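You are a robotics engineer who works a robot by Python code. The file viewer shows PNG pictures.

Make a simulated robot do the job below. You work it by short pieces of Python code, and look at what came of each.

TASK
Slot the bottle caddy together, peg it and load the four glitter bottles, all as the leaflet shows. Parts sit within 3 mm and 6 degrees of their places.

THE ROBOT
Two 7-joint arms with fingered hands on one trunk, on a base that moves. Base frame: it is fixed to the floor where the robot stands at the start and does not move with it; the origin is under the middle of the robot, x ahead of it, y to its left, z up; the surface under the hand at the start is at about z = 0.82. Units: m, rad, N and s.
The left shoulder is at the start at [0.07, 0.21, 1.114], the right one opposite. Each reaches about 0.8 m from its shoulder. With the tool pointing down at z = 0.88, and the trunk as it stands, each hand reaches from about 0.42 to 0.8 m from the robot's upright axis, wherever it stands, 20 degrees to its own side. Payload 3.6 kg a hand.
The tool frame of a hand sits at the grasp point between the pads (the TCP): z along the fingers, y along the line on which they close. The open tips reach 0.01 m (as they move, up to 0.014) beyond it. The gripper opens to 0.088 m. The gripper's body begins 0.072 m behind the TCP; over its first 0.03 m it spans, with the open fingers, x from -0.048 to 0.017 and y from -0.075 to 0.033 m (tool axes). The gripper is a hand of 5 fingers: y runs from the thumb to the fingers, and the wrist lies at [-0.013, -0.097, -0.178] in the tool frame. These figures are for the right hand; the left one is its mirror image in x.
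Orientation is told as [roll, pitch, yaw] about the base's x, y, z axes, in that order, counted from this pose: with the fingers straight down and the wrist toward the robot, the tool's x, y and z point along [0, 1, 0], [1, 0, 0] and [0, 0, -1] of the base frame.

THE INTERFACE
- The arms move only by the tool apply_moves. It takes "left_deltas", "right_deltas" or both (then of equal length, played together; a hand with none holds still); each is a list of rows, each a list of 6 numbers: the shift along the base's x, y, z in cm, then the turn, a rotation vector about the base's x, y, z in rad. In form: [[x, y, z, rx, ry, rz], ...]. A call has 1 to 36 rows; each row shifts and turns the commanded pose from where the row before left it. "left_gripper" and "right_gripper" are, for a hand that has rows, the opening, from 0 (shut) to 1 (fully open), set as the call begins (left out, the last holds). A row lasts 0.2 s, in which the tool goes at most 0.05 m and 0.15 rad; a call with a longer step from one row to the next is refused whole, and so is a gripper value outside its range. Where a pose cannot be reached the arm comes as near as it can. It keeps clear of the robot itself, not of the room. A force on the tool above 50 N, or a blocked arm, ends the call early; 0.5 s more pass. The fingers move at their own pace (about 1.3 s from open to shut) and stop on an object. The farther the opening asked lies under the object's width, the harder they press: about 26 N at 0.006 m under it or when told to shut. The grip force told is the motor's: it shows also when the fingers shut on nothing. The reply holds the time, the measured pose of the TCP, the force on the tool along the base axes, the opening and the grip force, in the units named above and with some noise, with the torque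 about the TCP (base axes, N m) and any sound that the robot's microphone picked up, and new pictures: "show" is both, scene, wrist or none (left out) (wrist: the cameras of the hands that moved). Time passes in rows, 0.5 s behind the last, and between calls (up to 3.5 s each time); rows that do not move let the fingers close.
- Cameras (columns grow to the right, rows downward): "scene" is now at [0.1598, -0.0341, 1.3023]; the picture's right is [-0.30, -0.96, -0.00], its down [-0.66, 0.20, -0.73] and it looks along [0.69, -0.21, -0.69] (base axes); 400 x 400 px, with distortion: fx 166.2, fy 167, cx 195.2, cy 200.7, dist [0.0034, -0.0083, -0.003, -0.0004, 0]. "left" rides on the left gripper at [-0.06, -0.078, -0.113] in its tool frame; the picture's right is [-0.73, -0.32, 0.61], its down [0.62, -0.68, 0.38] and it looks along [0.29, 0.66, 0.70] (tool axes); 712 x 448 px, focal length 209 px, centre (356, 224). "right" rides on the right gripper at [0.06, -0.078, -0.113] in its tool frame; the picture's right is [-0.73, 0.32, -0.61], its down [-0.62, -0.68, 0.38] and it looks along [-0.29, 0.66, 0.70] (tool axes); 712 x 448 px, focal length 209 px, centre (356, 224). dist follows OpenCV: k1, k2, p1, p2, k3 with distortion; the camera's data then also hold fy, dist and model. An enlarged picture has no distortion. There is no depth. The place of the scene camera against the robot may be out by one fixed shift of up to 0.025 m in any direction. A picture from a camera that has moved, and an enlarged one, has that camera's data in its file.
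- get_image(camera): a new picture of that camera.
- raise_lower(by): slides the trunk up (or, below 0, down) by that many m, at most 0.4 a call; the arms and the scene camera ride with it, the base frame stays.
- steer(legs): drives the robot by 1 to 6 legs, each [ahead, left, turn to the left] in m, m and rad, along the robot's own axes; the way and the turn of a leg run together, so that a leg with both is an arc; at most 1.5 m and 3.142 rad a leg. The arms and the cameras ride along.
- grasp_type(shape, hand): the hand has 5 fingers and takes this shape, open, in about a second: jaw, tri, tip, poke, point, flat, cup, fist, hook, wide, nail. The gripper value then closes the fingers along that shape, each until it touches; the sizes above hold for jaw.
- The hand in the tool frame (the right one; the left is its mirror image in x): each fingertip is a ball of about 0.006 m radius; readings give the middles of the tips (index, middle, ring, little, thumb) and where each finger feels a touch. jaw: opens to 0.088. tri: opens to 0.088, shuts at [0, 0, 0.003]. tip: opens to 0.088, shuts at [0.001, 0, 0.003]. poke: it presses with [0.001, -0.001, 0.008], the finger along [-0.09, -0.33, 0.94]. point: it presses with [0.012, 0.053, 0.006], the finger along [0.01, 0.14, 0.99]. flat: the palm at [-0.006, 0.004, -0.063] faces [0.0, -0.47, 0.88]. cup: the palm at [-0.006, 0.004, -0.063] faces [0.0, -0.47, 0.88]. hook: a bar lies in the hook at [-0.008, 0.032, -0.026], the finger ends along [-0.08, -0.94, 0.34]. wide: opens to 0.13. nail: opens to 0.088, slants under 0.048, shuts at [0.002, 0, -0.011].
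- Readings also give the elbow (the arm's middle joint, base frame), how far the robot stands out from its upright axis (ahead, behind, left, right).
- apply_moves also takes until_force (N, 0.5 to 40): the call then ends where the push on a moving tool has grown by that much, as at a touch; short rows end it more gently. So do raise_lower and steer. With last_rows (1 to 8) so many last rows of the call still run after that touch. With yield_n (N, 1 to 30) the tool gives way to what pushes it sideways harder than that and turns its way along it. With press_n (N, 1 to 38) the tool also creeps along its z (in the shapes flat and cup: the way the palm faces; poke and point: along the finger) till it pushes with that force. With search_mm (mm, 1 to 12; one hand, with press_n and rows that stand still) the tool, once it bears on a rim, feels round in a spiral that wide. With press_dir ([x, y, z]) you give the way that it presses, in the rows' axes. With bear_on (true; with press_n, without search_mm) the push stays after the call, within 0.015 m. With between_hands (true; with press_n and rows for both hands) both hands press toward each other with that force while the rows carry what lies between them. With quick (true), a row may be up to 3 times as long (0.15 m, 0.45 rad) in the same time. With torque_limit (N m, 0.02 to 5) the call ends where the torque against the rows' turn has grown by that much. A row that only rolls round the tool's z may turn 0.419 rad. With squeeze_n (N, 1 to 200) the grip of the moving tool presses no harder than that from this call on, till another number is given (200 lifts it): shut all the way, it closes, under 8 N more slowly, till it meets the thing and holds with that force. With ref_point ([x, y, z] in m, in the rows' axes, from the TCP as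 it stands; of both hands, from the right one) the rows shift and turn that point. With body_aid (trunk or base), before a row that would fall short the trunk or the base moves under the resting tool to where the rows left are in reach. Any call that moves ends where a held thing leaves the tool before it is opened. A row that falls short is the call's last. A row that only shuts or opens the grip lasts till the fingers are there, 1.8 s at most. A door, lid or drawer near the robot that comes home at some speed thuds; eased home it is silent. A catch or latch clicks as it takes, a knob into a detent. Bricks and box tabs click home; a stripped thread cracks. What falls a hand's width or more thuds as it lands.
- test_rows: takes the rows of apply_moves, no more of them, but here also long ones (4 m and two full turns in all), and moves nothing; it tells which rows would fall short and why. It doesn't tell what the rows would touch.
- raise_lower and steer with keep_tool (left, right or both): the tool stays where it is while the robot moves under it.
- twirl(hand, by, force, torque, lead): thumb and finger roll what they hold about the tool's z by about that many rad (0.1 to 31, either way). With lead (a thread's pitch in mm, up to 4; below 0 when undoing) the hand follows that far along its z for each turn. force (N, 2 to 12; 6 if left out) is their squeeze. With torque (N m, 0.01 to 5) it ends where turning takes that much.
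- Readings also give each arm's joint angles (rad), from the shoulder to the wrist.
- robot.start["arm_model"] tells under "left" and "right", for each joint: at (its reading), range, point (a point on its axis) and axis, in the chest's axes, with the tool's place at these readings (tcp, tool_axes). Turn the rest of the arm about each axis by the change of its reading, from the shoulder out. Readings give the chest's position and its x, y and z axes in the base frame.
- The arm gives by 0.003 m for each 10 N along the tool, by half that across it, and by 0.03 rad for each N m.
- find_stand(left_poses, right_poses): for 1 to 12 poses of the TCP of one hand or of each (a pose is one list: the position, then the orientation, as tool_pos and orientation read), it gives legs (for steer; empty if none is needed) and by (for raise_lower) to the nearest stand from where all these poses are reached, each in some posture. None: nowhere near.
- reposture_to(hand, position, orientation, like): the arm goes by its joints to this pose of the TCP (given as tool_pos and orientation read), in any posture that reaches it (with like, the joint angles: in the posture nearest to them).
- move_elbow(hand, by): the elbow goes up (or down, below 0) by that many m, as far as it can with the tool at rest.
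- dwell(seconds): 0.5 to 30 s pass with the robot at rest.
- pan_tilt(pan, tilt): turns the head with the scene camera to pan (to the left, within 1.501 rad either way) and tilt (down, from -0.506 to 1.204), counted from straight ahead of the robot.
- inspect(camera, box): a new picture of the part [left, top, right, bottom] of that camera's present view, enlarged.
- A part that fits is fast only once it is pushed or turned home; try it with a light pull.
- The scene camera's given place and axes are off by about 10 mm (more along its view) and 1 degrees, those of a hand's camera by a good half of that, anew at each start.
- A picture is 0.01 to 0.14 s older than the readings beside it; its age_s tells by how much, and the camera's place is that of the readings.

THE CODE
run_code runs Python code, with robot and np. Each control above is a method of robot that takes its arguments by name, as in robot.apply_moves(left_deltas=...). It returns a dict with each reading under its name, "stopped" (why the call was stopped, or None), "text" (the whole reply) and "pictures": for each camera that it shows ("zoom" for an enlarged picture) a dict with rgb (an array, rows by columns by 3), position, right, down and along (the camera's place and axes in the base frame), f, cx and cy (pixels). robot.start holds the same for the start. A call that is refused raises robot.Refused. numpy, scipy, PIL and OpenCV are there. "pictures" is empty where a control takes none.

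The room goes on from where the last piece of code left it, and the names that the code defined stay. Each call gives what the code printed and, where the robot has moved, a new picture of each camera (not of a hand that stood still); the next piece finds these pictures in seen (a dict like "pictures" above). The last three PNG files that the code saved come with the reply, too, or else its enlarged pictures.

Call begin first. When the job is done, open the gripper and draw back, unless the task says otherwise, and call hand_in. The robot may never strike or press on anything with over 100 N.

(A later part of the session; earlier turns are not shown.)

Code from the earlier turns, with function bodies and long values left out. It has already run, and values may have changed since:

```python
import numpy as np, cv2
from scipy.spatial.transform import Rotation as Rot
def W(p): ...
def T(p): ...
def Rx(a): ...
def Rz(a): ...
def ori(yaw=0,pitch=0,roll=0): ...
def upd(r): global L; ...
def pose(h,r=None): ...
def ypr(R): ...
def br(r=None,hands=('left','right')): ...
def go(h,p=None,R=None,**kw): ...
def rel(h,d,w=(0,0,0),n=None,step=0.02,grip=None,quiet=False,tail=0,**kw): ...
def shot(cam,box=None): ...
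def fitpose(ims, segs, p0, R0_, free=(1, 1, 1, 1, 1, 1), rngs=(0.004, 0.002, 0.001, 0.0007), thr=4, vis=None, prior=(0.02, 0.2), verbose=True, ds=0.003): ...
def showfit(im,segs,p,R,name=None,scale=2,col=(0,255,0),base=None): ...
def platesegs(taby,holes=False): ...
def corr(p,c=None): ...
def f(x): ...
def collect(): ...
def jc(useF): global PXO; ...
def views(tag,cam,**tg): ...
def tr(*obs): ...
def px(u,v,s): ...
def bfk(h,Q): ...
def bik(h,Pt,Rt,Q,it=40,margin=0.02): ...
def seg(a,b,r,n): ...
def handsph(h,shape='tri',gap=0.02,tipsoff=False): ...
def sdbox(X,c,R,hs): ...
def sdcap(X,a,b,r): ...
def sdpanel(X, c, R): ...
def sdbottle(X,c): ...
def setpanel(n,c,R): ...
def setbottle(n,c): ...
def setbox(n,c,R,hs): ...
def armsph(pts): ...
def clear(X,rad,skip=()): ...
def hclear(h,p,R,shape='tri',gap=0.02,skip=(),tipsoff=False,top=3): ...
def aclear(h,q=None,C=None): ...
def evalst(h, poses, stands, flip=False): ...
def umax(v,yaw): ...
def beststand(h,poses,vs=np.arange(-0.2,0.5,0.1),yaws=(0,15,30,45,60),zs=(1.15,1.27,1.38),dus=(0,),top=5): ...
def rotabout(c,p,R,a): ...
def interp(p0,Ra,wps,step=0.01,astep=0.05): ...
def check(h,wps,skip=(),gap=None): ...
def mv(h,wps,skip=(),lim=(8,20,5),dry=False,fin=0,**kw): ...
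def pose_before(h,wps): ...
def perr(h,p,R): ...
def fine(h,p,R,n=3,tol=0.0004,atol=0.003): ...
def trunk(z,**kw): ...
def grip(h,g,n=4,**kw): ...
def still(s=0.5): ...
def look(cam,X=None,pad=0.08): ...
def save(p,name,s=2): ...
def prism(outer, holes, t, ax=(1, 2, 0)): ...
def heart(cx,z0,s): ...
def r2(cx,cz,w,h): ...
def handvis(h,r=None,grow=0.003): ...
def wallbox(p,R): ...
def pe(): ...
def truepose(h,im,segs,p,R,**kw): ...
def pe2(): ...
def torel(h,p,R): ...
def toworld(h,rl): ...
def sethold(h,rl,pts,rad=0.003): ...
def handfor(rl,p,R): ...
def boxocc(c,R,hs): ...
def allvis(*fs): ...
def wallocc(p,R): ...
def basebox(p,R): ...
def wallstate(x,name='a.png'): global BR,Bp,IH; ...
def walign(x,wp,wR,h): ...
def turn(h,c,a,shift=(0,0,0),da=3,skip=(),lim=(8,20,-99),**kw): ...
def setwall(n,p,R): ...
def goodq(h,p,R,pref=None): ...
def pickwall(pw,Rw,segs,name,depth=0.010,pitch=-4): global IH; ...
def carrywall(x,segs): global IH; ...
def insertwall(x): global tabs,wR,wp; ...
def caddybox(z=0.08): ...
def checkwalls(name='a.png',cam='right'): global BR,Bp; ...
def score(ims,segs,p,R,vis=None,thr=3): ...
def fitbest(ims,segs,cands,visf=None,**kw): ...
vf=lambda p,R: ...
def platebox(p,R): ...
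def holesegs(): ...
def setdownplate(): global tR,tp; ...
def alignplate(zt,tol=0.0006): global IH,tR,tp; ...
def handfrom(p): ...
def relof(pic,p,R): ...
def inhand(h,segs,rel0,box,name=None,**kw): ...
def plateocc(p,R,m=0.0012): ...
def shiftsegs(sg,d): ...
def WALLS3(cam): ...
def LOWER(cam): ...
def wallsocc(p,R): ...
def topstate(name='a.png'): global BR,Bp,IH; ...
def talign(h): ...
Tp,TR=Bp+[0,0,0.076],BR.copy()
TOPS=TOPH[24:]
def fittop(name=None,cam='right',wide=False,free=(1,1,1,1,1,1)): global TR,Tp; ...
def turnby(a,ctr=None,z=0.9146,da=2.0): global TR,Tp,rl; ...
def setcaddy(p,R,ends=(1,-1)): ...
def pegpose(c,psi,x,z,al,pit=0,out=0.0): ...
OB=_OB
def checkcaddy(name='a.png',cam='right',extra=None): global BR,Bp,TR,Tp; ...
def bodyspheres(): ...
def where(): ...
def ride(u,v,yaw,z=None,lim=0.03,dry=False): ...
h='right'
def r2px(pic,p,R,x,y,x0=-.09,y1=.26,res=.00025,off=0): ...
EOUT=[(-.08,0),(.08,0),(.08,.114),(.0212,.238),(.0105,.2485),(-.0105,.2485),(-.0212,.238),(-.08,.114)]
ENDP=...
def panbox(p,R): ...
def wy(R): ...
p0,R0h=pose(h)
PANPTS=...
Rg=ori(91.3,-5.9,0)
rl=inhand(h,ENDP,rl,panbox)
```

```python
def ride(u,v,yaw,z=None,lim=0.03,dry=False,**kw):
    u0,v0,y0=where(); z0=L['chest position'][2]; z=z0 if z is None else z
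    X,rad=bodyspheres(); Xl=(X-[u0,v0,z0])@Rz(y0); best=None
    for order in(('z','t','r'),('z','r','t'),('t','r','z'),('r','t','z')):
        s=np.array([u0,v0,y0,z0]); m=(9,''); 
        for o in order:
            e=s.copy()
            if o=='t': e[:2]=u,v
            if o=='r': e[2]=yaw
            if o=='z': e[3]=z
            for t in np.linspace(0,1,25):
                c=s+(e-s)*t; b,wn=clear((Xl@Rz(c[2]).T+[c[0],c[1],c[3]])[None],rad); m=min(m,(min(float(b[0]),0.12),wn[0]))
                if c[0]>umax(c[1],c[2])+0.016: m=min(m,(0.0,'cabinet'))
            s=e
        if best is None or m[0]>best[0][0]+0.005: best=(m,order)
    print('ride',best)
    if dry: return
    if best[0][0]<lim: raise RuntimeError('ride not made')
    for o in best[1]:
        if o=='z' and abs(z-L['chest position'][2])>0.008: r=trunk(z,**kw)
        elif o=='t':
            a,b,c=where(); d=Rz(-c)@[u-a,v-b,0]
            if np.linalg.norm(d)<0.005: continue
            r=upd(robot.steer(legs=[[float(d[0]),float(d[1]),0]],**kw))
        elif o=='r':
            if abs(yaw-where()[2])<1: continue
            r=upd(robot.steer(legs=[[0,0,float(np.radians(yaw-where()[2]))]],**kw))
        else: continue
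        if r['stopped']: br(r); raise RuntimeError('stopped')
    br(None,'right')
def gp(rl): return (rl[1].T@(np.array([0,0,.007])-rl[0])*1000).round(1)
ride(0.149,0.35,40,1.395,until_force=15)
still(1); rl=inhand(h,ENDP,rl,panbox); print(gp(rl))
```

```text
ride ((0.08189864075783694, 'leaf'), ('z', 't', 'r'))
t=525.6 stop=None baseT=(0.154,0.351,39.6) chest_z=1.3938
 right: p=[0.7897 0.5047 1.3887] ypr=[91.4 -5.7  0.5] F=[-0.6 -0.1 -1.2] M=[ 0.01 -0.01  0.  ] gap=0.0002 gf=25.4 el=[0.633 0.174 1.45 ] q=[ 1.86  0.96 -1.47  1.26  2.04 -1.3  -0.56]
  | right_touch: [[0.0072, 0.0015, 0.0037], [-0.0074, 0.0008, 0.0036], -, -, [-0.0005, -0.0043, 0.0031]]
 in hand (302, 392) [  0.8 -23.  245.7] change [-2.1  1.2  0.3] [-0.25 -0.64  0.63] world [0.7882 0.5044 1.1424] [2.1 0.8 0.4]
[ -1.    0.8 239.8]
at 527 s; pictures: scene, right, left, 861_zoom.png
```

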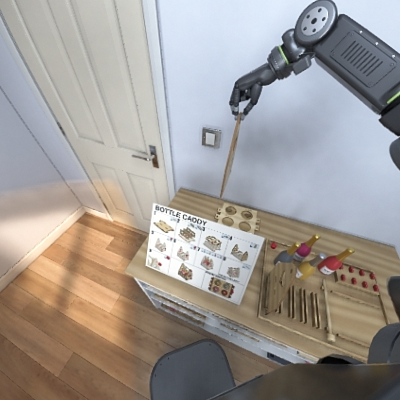

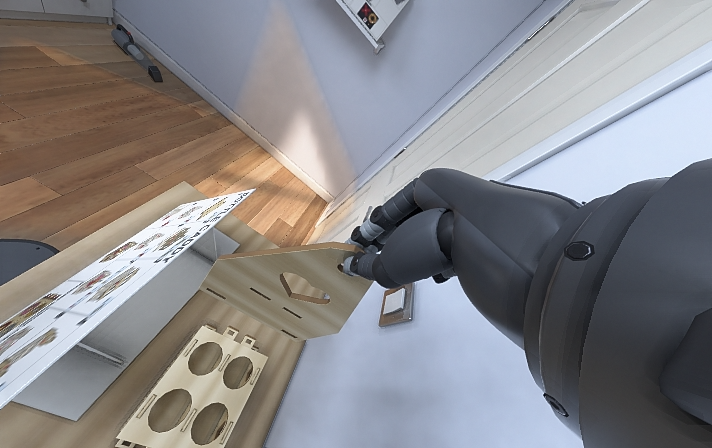

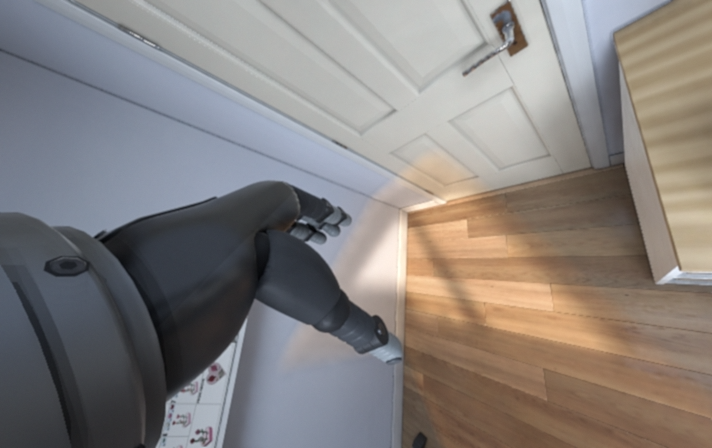

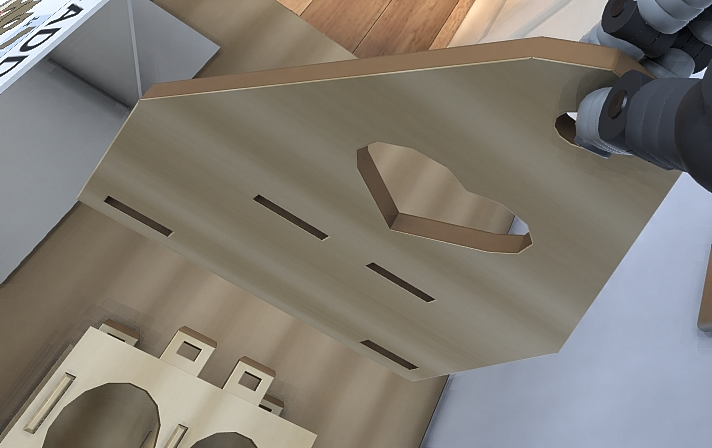

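```python
save(shot('left',[120,300,300,448]),'a.png',1.5)
save(shot('right',[300,0,440,80]),'b.png',1.5)
checkcaddy('c.png')
```

```text
fit p [0.8332 0.4231 0.9152] ypr [ 2.47 -0.02 -0.08] n [(404, 490)] med 0.038 sd [0.03 0.03 0.16 0.14 0.11 0.02]
 fit p [0.8368 0.4253 0.8272] ypr [2.91 0.   0.  ] n [(64, 636)] med 0.072 sd [0.12 0.06 0.35 0.05]
top in base frame [-3.7 -2.  88. ]
at 527 s; pictures: a.png, b.png, c.png
```

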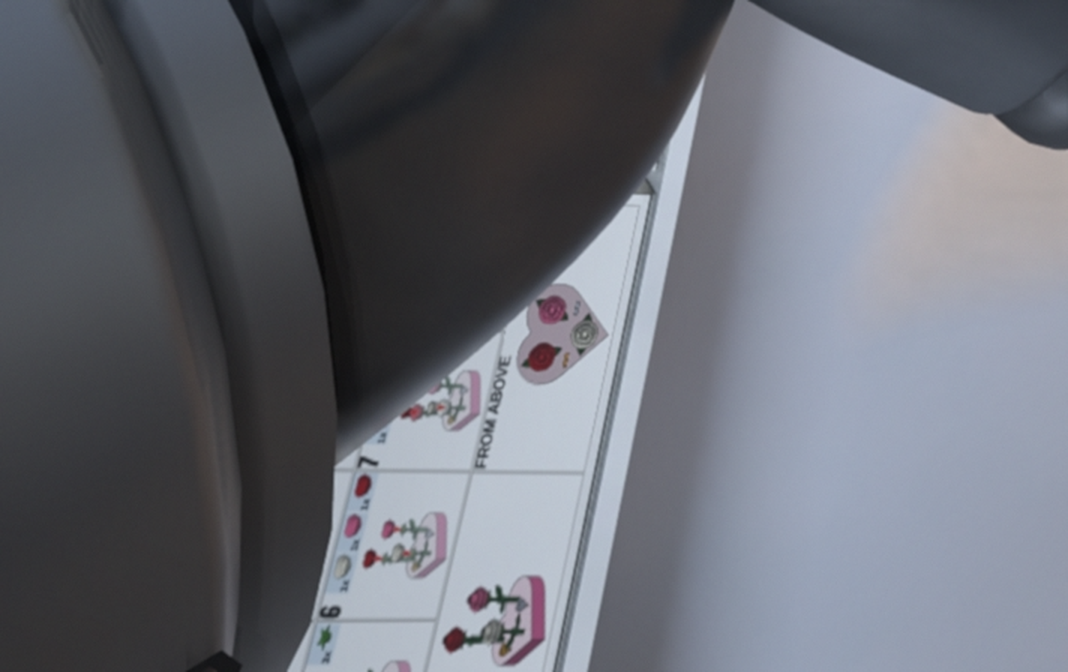

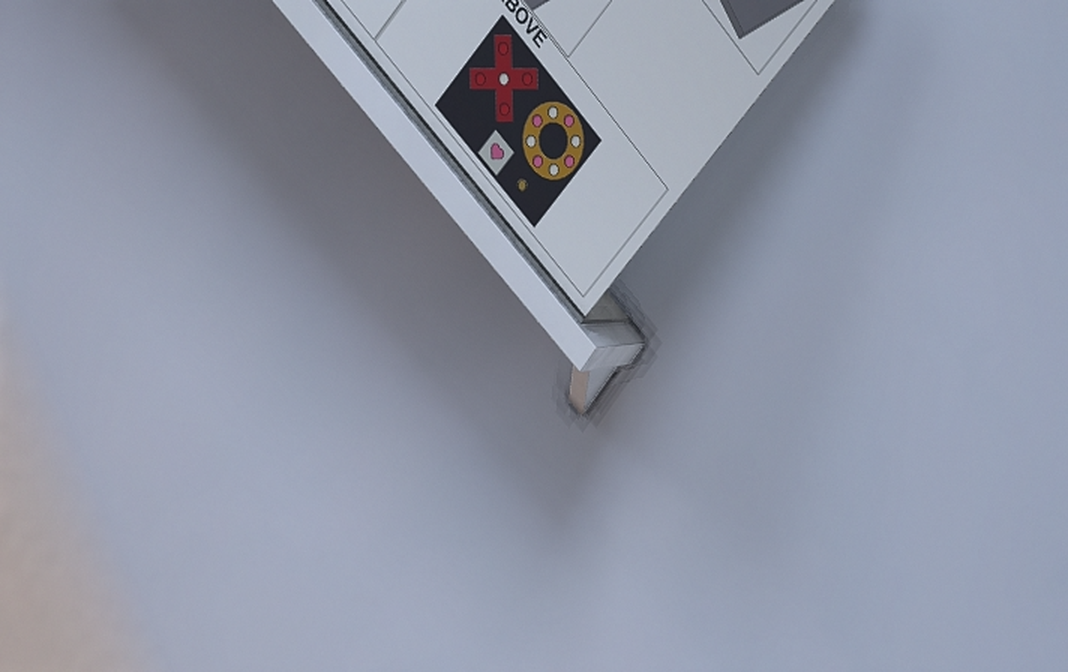

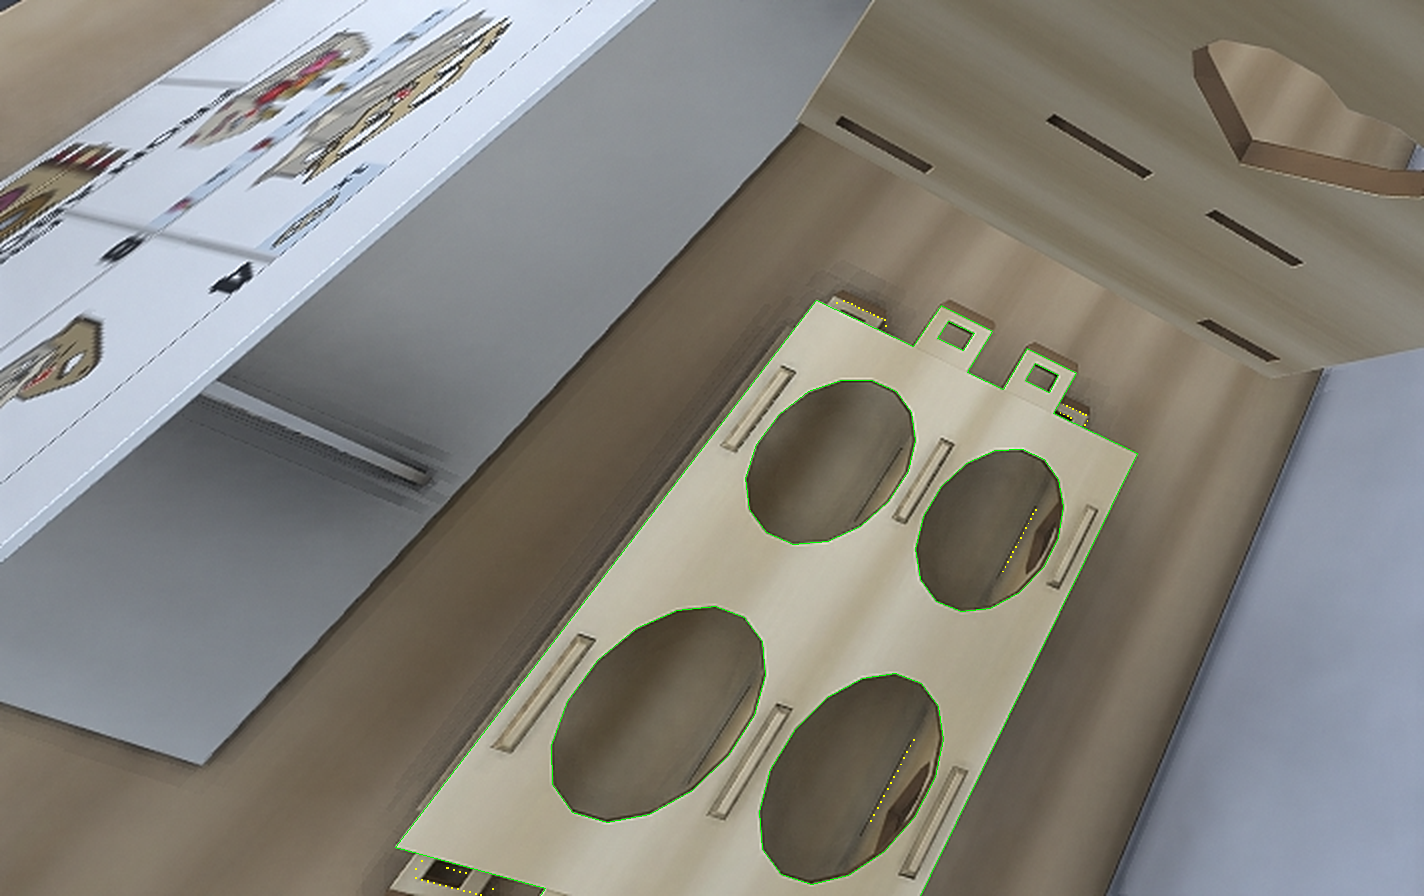

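```python
Bp=Tp-[0,0,.076]; BR=Rz(wy(TR)[0]); TR=BR.copy()
setbox('tabsL',Bp+BR@[0,.096,.035],BR,[.071,.0105,.041]); setbox('tabsR',Bp+BR@[0,-.096,.035],BR,[.071,.0105,.041])
sethold(h,rl,PANPTS)
def pantgt(y,dz=0,x=0,tilt=0): return Bp+BR@[x,y,-.022+dz],BR@Rx(tilt)
def both(name='a.png',top=True):
    global rl,Tp,TR,PP,PR
    p0,R0_=toworld(h,rl)
    a=look(h,np.vstack([panbox(p0,R0_)[[0,1,2,7]],[Tp+TR@[x,SIDE*y,0] for x in(-.08,.08) for y in(0.02,.106)],[p0+R0_@[0,0,.19]]]),pad=0.04)
    hp_,hR_=handfrom(a); p0,R0_=hp_+hR_@rl[0],hR_@rl[1]; hv=handvis(h)
    if top:
        Tp,TR=fitpose([a],TOPS,Tp,TR,vis=allvis(hv,boxocc(p0+R0_@[0,0,.1],R0_,[.08,.003,.1])),verbose=False,free=(1,1,1,0,0,1))
    vis=allvis(hv,boxocc(Tp+TR@[0,0,-.04],TR,[.081,.0855,.041]),*[boxocc(Tp+TR@[x,SIDE*.095,z],TR,[.0135,.012,.0035]) for x,z in((-.022,-.003),(.022,-.003),(-.058,-.079),(.058,-.079))])
    PP,PR=fitpose([a],ENDP,p0,R0_,vis=vis,rngs=(0.006,0.004,0.003,0.002,0.001,0.0007),thr=3,verbose=False); rl=relof(a,PP,PR)
    im=showfit(a,TOPS,Tp,TR,col=(255,255,0)); showfit(a,ENDP,PP,PR,name,base=im)
    up=TR.T@(PP+PR@[0,0,.095]-Tp)+[0,-SIDE*.088,.003]; lo=TR.T@(PP+PR@[0,0,.019]-Tp)+[0,-SIDE*.088,.079]
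    print(' sc',score([a],ENDP,PP,PR,vis,3),'upper',(up*1000).round(1),'lower',(lo*1000).round(1),'ypr',wy(TR.T@PR),'grip',gp(rl),'top',Tp.round(4),wy(TR)[0])
    return a
SIDE=1
ph,Rh=handfor(rl,*pantgt(.121,0.008))
mv(h,[(ph+[-0.02,0,0.2],Rh),(ph+[0,0,0.1],Rh)],step=0.012,astep=0.04)
a=both()
```

```text
check {'hand': (135, 'wall', 2), 'arm': (140, 'wall'), 'held': (15, 'tabsL'), 'margin': 0.13, 'err': 0.0001, 'q': array([ 1.45,  0.85, -1.52,  1.1 ,  2.05, -0.94, -0.86])} 
t=531.8 stop=None baseT=(0.154,0.351,39.6) chest_z=1.3989
 right: p=[0.8278 0.5417 1.1745] ypr=[91.6 -5.1 -0.6] F=[ 0.   0.2 -0.6] M=[0. 0. 0.] gap=0.0002 gf=25.8 el=[0.645 0.209 1.364] q=[ 1.42  0.85 -1.48  1.1   2.01 -0.94 -0.85]
  | right_touch: [[0.0081, 0.0007, 0.0041], [-0.0065, 0.0018, 0.0031], -, -, [0.0015, -0.0049, 0.0021]]
  arm clear (142, 'wall')
 sc (247, 389) upper [ -0.6  30.7 109.4] lower [ -0.9  30.8 109.4] ypr [0.81 0.27 0.08] grip [ -0.4   1.  239.7] top [0.8334 0.4241 0.9146] 2.56
at 532 s; pictures: scene, right, a.png
```

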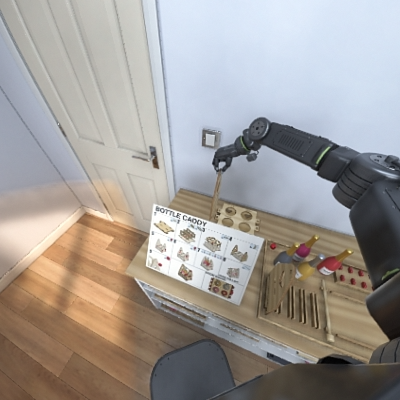

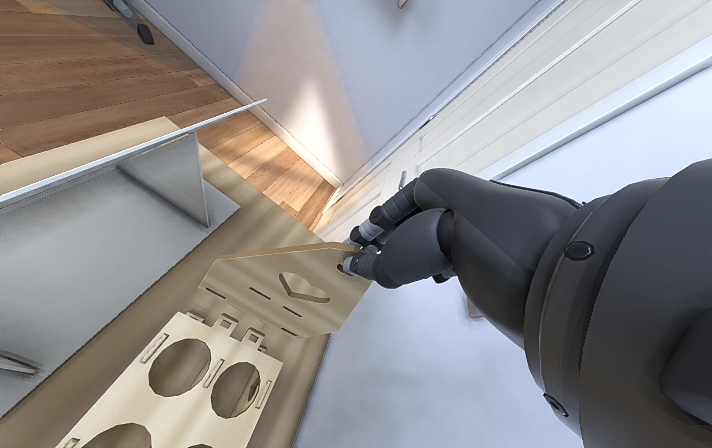

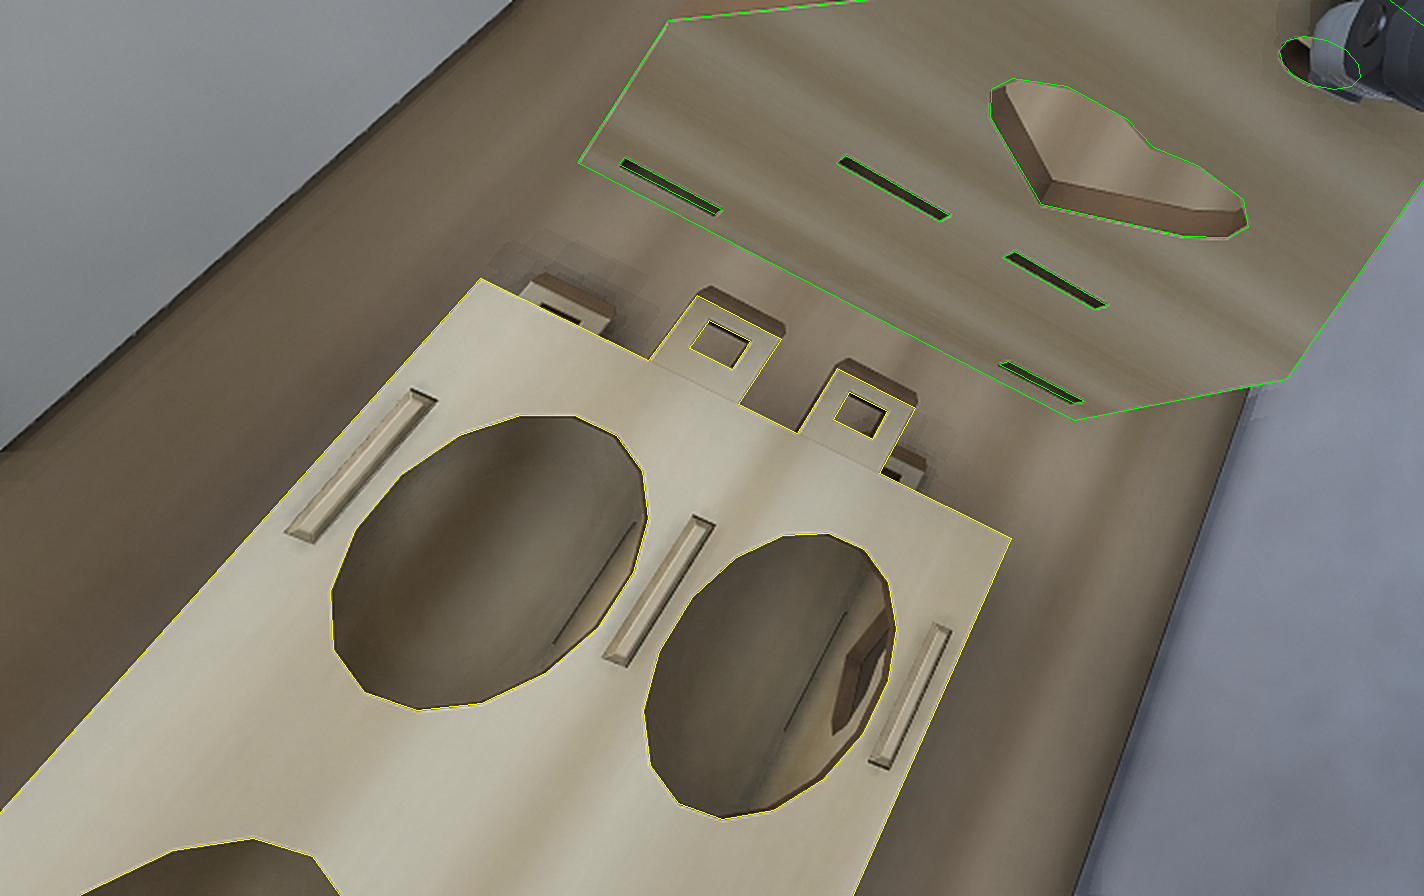

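```python
def aim(y,dz=0,x=0,tilt=0,gain=1,**kw):
    # move the hand so that the panel (as last seen) comes to the target, relative to the top plate as last seen
    Rt=Rz(wy(TR)[0])@Rx(tilt); pt=Tp+Rz(wy(TR)[0])@[x,y,-.098+dz]
    hp_,hR_=handfor(rl,PP,PR); ht,hRt=handfor(rl,pt,Rt)
    d=(ht-hp_)*gain; w=Rot.from_matrix(hRt@hR_.T).as_rotvec()*gain; print(' move',(d*1000).round(1),np.degrees(w).round(2))
    k=dict(step=0.008,tail=2,until_force=4); k.update(kw)
    return rel(h,d,w,**k)
aim(.119,.005)
a=both()
```

```text
move [  -0.1    0.5 -104.4] [-0.07 -0.28 -0.81]
t=536.6 stop=None baseT=(0.154,0.351,39.6) chest_z=1.3989
 right: p=[0.8274 0.5427 1.0662] ypr=[91.2 -5.2 -0.7] F=[-0.2 -0.6 -1.3] M=[0.   0.02 0.01] gap=0.0002 gf=25.5 el=[0.633 0.232 1.316] q=[ 1.19  0.76 -1.41  0.95  2.04 -0.82 -1.04]
  | left_mean force: [-0.26, 0.07, -0.04]
  | right_mean force: [0.44, -0.39, -1.33]
  | right_touch: [[0.0075, 0.001, 0.0037], [-0.008, 0.0017, 0.0033], -, -, [0.0, -0.0041, 0.0027]]
 sc (196, 350) upper [ 1.  31.7  4.2] lower [ 1.6 32.2  4.2] ypr [ 0.1  -0.43  0.37] grip [ -0.8   1.  239.3] top [0.8327 0.4244 0.9158] 2.56
at 537 s; pictures: scene, right, a.png
```

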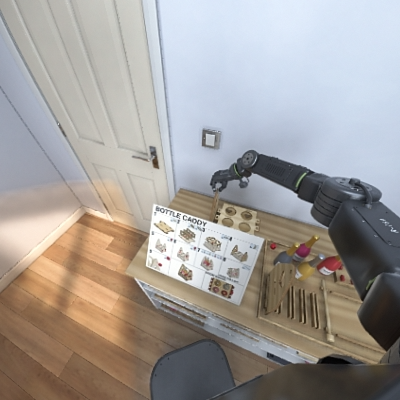

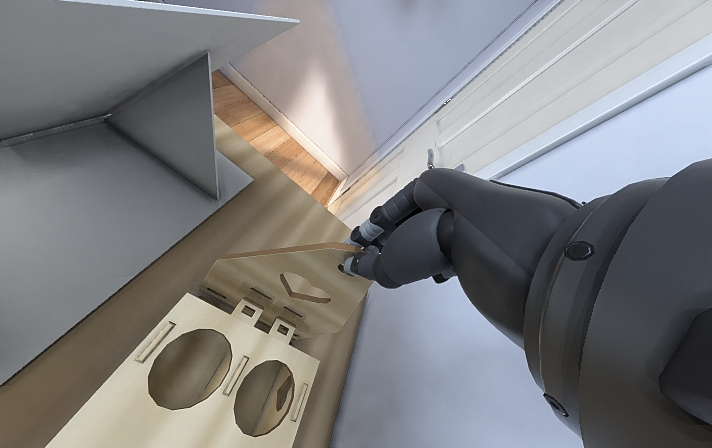

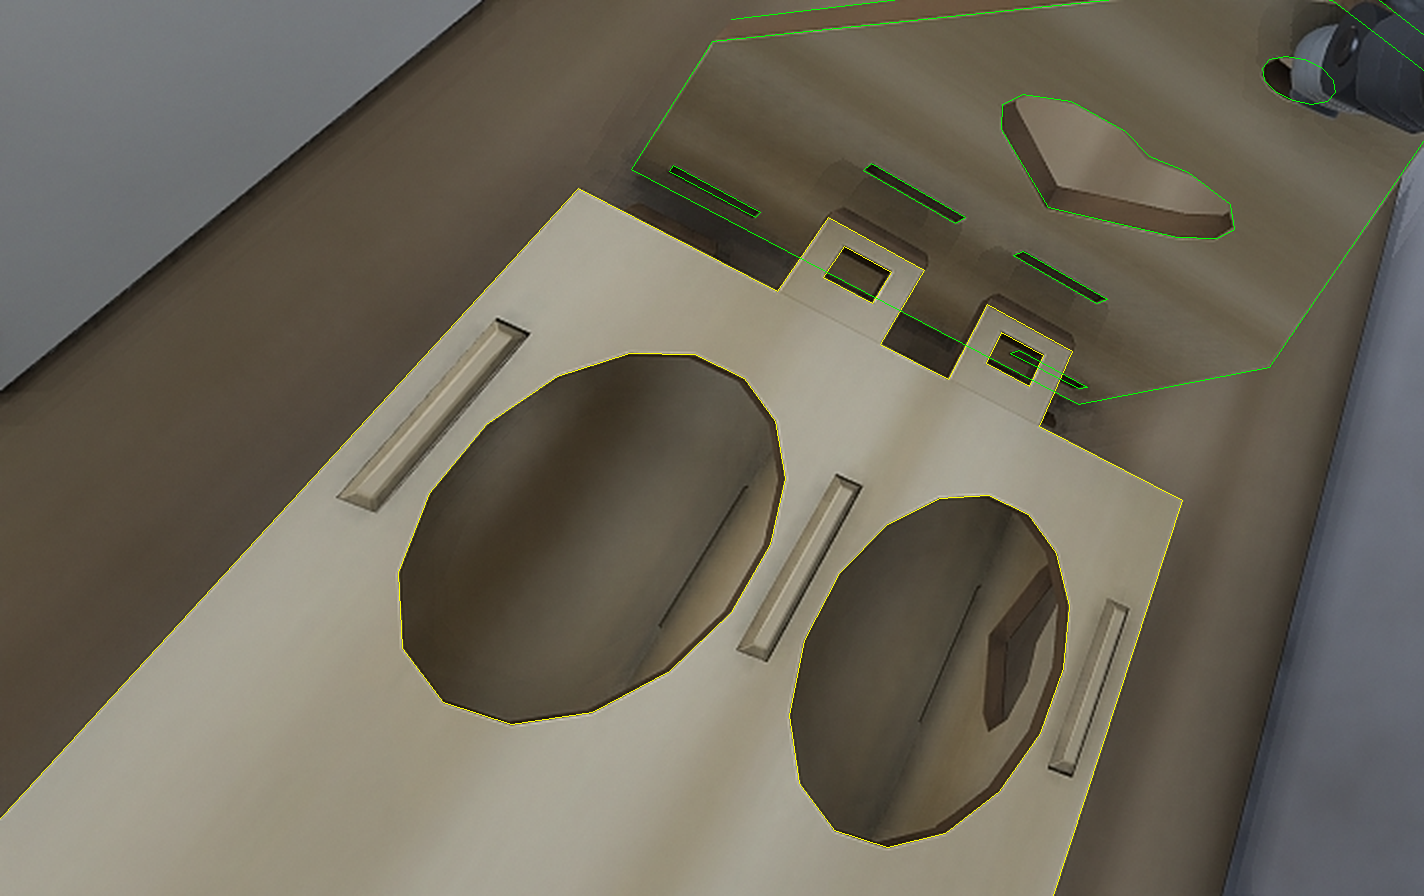

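```python
aim(.115,.002); a=both()
def fm(hh=None): return T(L[(hh or h)+'_mean force']) if (hh or h)+'_mean force' in L else T(L[(hh or h)+'_force'])
print([k for k in L if 'force' in k])
for i in range(6):
    rel(h,[0,0,-0.0006],n=1,tail=4,quiet=True); f=fm(); print(pose(h)[0],f.round(2))
    if f[2]>-0.3: break
a=both()
```

```text
move [ 0.3 -3.7 -2.2] [-0.39  0.41 -0.1 ]
t=537.5 stop=None baseT=(0.154,0.351,39.6) chest_z=1.3997
 right: p=[0.8278 0.5387 1.0658] ypr=[90.8 -5.  -0.3] F=[-0.5 -0.  -1.8] M=[-0.02  0.04 -0.01] gap=0.0002 gf=25.9 el=[0.637 0.231 1.317] q=[ 1.2   0.76 -1.44  0.94  2.07 -0.81 -1.04]
  | left_mean force: [0.22, 0.07, -0.24]
  | right_mean force: [0.04, 0.38, -1.5]
  | right_touch: [[0.0068, 0.0011, 0.0038], [-0.0084, 0.0021, 0.0032], -, -, [-0.0001, -0.0052, 0.0028]]
 sc (181, 341) upper [-0.2 28.4  1.2] lower [-0.6 28.2  1.2] ypr [-0.24  0.28 -0.15] grip [ -1.9   0.4 240.2] top [0.8349 0.4227 0.9157] 2.45
['left_force', 'left_mean force', 'left_gripper_force', 'right_force', 'right_mean force', 'right_gripper_force']
[0.827  0.54   1.0654] [ 0.04  0.27 -1.11]
[0.8267 0.5402 1.0649] [-0.04 -0.23 -1.14]
[0.8271 0.5392 1.0646] [-0.14 -0.1  -0.76]
[0.8266 0.5394 1.0642] [-0.66 -0.07  0.73]
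 sc (177, 334) upper [-0.5 27.1  0.2] lower [-0.2 27.   0.2] ypr [-0.4  -0.22 -0.14] grip [ -0.7   1.2 239.3] top [0.8349 0.4227 0.9149] 2.46
at 542 s; pictures: scene, right, a.png
```

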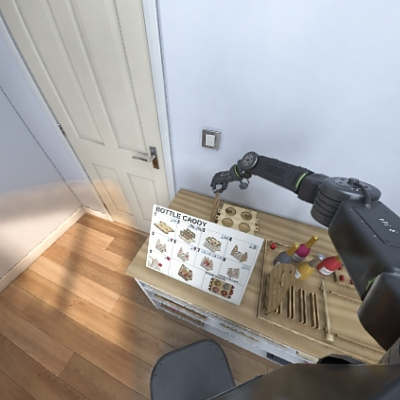

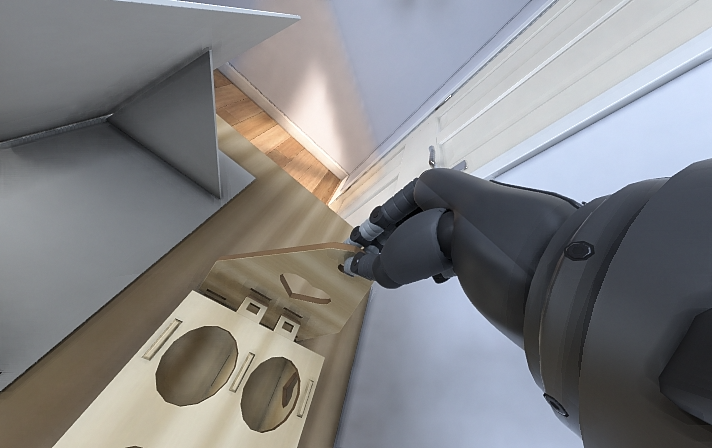

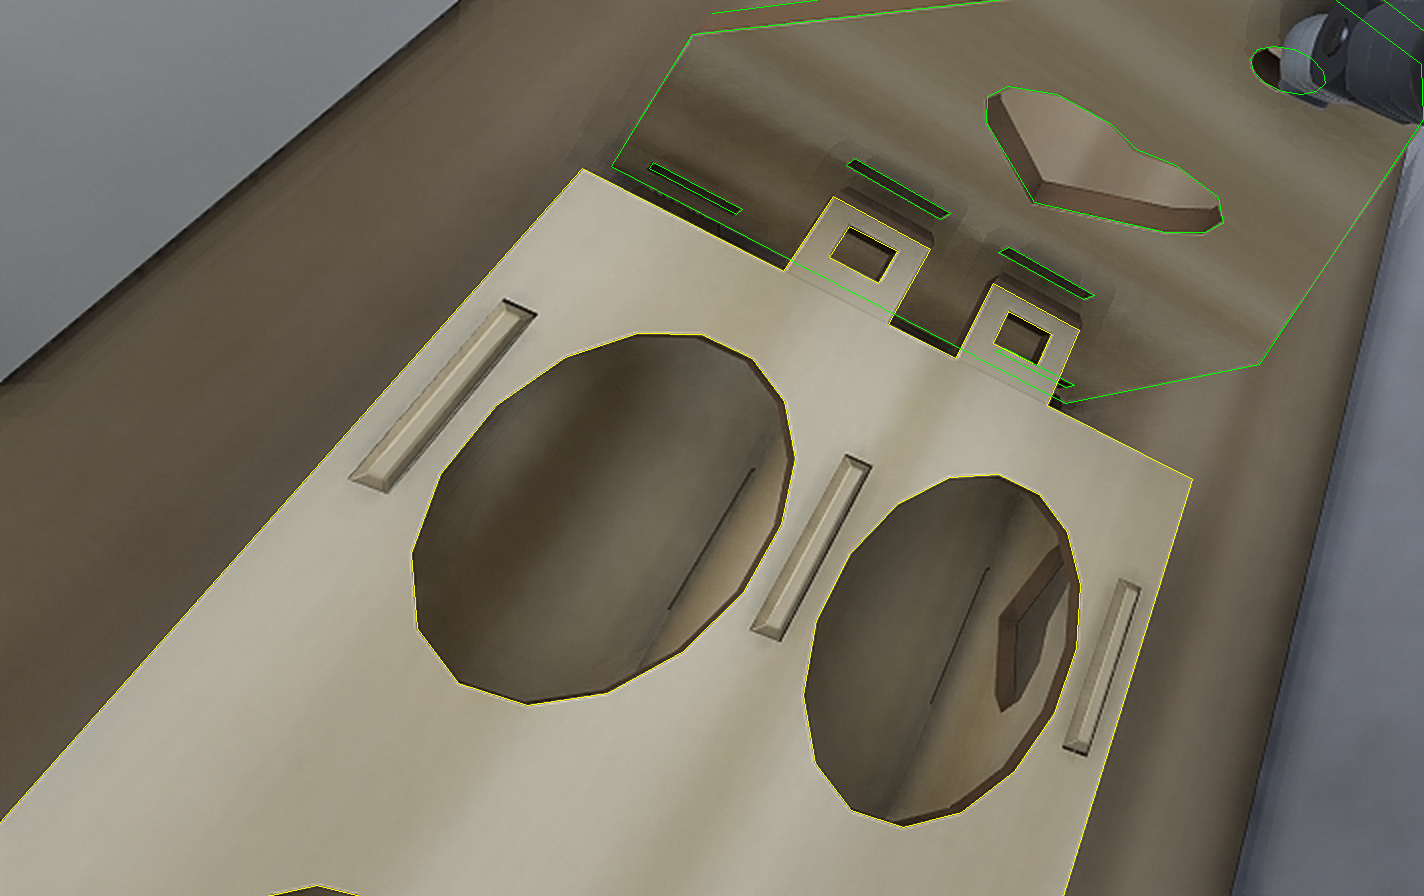

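```python
ey=Rz(wy(TR)[0])[:,1]; exx=Rz(wy(TR)[0])[:,0]
rel(h,[0,0,0.0008]+exx*0.0003,w=[0,0,np.radians(0.4)],n=1,tail=3,quiet=True); print(fm().round(2))
rel(h,-ey*0.005,n=4,tail=3,quiet=True,until_force=3); print(fm().round(2),L['stopped']); a=both()
rel(h,-ey*0.005,n=5,tail=3,quiet=True,until_force=3); print(fm().round(2),L['stopped']); a=both()
```

```text
[-0.91 -0.19  1.05]
[-0.22 -0.21  0.24] None
 sc (154, 290) upper [ 0.4 23.8 -0.2] lower [ 0.4 24.3 -0.2] ypr [ 1.67 -0.05  0.43] grip [ -1.5   1.  239.9] top [0.8348 0.424  0.9149] 2.57
[-0.2  -0.22 -0.18] None
 sc (137, 267) upper [ 0.3 21.5 -0.3] lower [ 0.5 23.4 -0.3] ypr [ 1.97 -0.21  1.4 ] grip [ -1.    1.4 239.9] top [0.8343 0.423  0.9152] 2.42
at 546 s; pictures: scene, right, a.png
```

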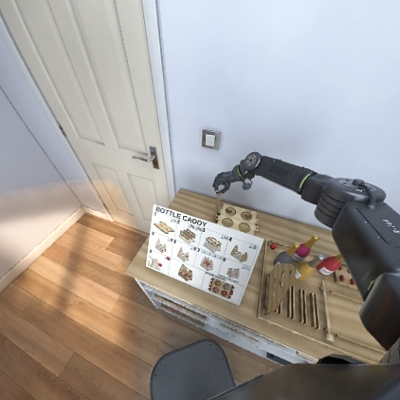

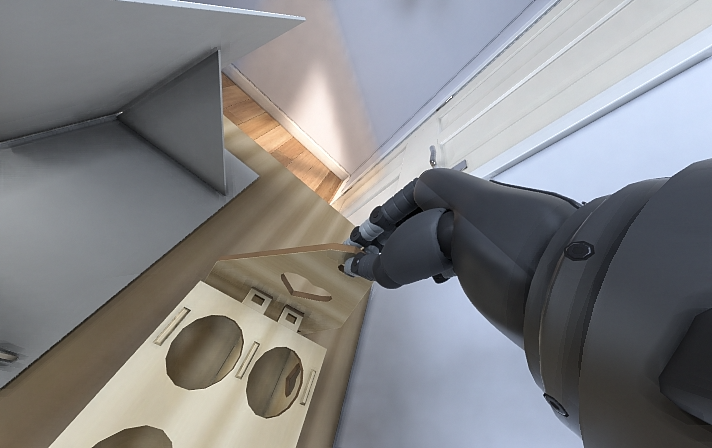

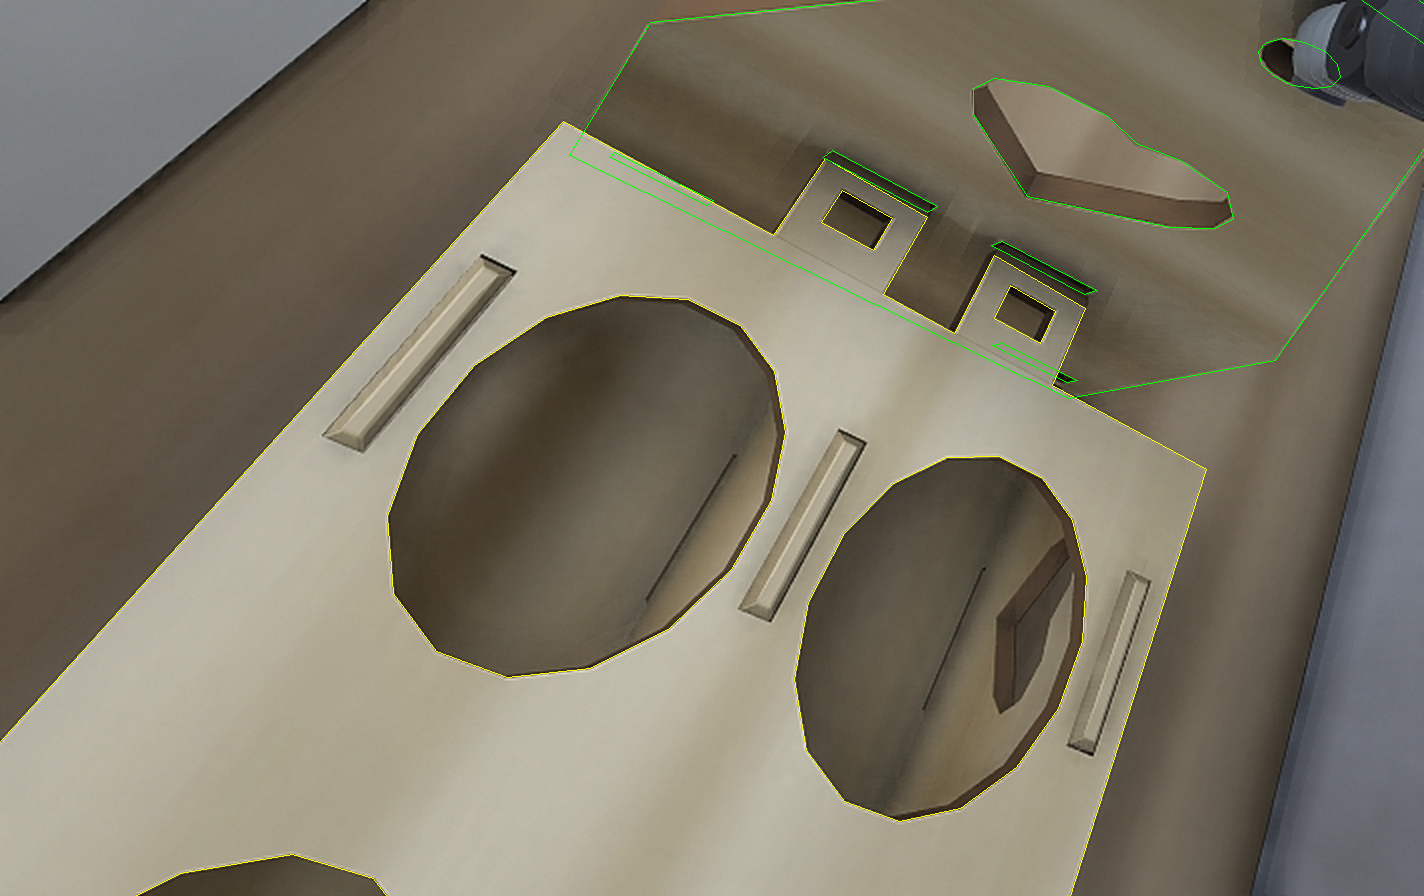

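```python
for i in range(4):
    rel(h,[0,0,0.0004],n=1,tail=4,quiet=True); f=fm(); print(pose(h)[0],f.round(2))
    if f[2]<-0.9: break
a=both()
```

```text
[0.8281 0.5306 1.0642] [-0.06  0.37 -0.07]
[0.828  0.53   1.0634] [-0.2   0.04 -1.37]
 sc (144, 273) upper [-0.3 21.4 -0.1] lower [-0.3 23.8 -0.1] ypr [ 2.81 -0.14  1.75] grip [ -0.8   1.5 239.9] top [0.8339 0.422  0.9152] 2.62
at 548 s; pictures: scene, a.png
```

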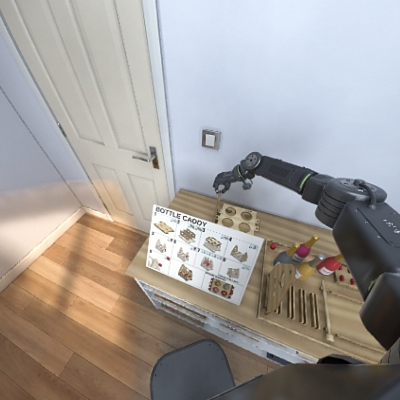

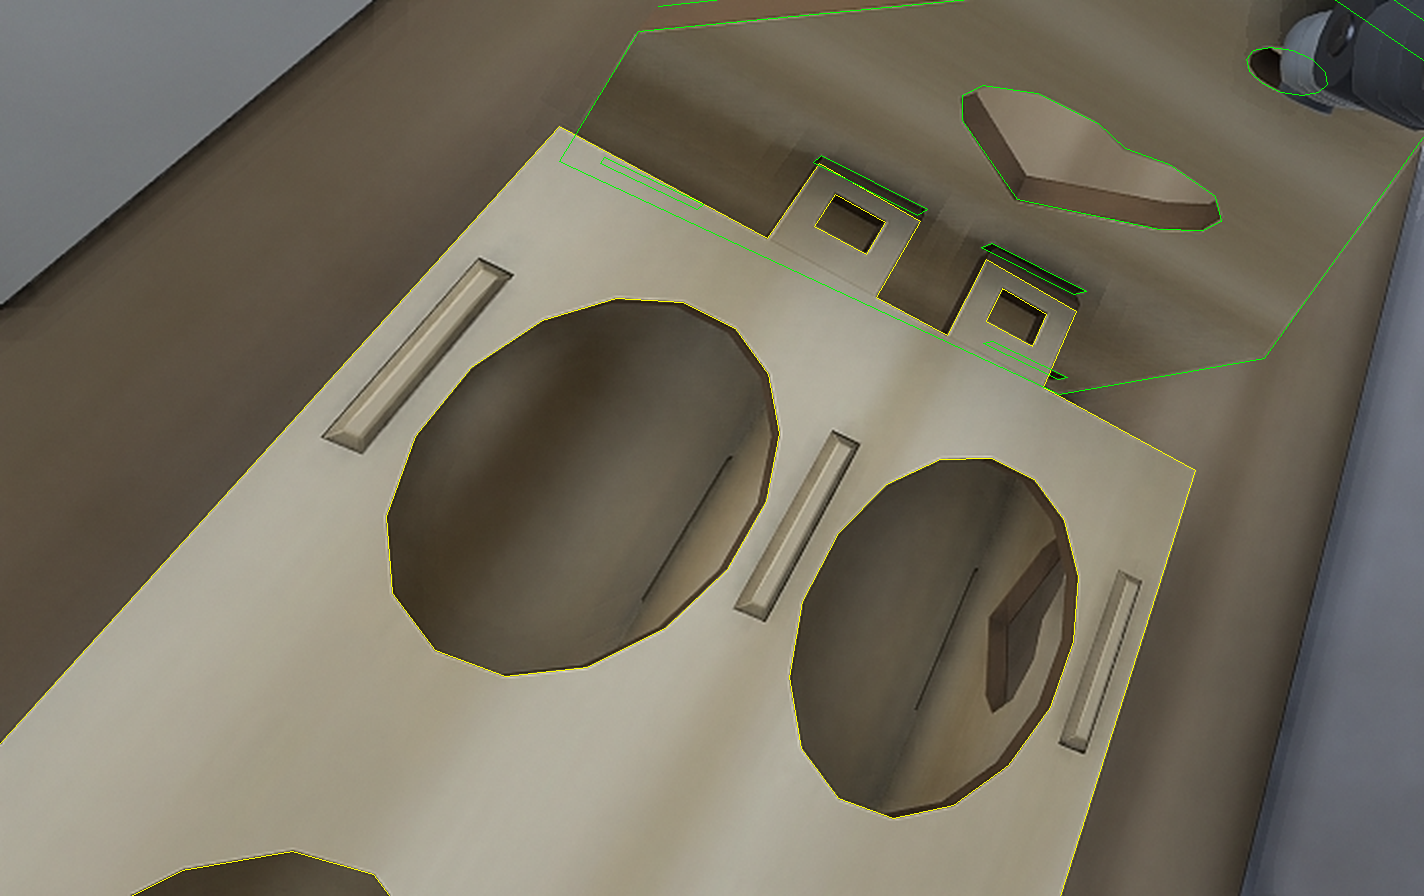

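```python
for i in range(2):
    rel(h,[0,0,0.0004],n=1,tail=5,quiet=True); f=fm(); print(pose(h)[0],ypr(pose(h)[1]).round(1),f.round(2)); a=both()
```

```text
[0.8281 0.5299 1.0634] [91.  -5.  -0.2] [-0.4   0.27 -1.51]
 sc (142, 273) upper [-0.3 21.4  0. ] lower [-0.3 23.7  0.1] ypr [ 2.81 -0.08  1.76] grip [ -1.    1.5 239.7] top [0.8339 0.422  0.9152] 2.61
[0.828  0.5298 1.0659] [91.  -5.  -0.2] [ 0.06 -0.08 -1.71]
 sc (132, 267) upper [-0.2 21.1  0.3] lower [-0.2 23.   0.3] ypr [ 2.05 -0.05  1.4 ] grip [ -1.    1.3 239.8] top [0.8341 0.4231 0.9165] 2.54
at 551 s; pictures: scene, a.png
```

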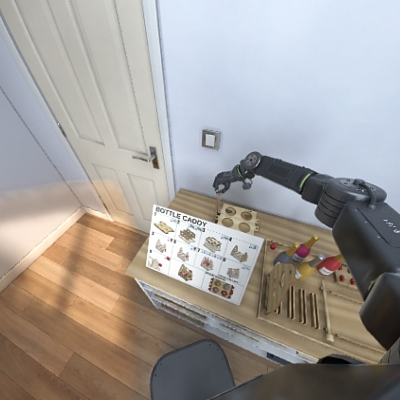

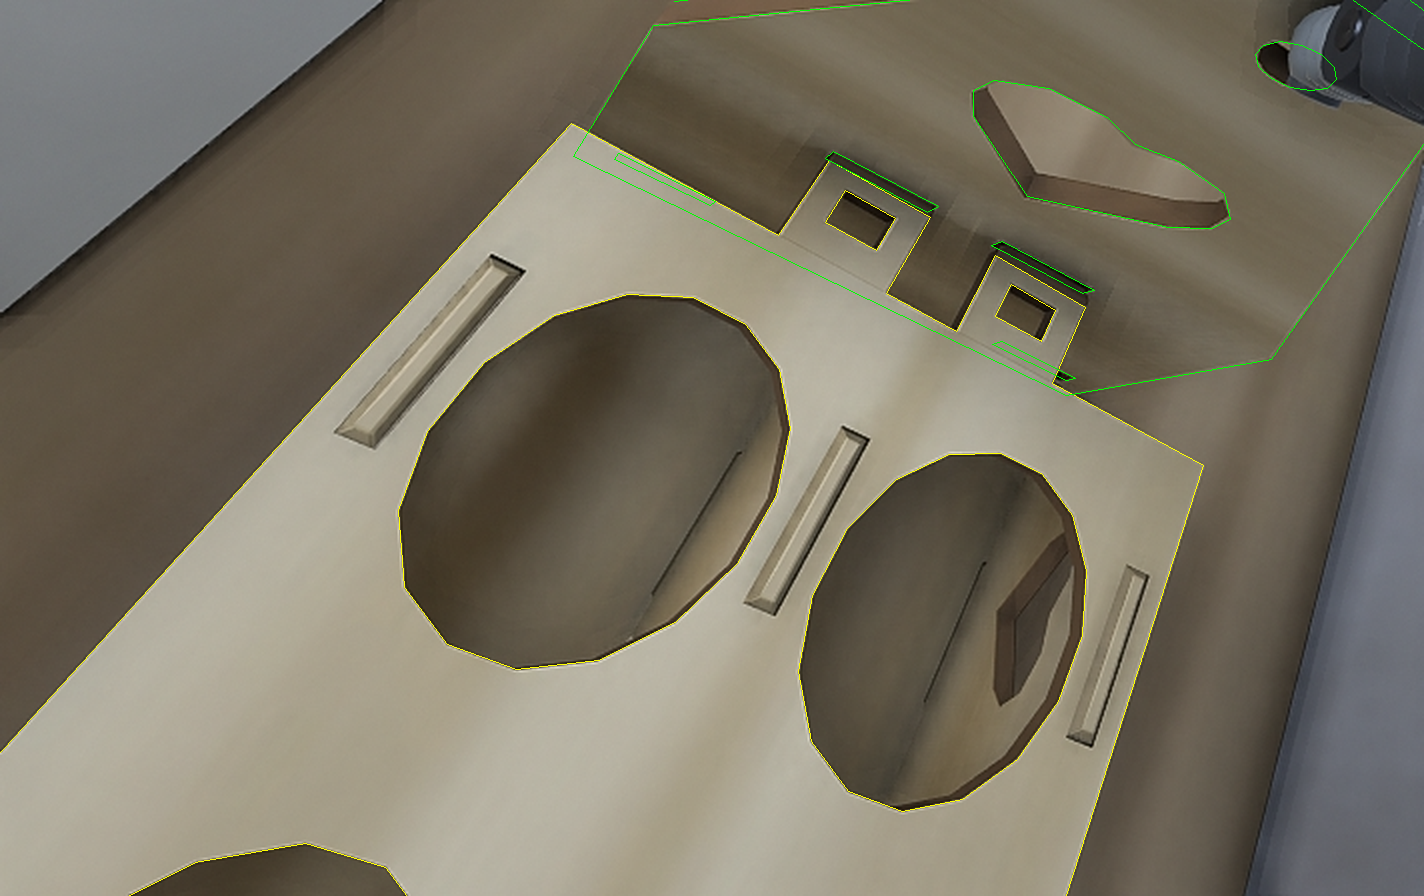

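```python
aim(.088+.0215,.0005,tail=4); a=both()
```

```text
move [0.  4.1 0.2] [-1.4  -0.04 -2.05]
t=552.2 stop=None baseT=(0.154,0.351,39.6) chest_z=1.3991
 right: p=[0.8285 0.5326 1.0647] ypr=[89.3 -3.4 -0.2] F=[-0.6  0.6 -1.2] M=[ 0.04 -0.05  0.  ] gap=0.0002 gf=25.9 el=[0.632 0.223 1.322] q=[ 1.21  0.78 -1.46  0.97  2.03 -0.81 -0.98]
  | left_mean force: [-0.27, 0.24, 0.03]
  | right_mean force: [-0.11, 0.34, -1.21]
  | right_touch: [[0.007, 0.0003, 0.0041], [-0.0079, 0.0016, 0.0032], -, -, [-0.0005, -0.0045, 0.0029]]
 sc (148, 283) upper [ 0.4 22.4  1.1] lower [ 0.2 22.6  1.1] ypr [0.47 0.17 0.2 ] grip [ -1.7   0.9 240.2] top [0.8344 0.4226 0.9149] 2.57
at 552 s; pictures: scene, right, a.png
```

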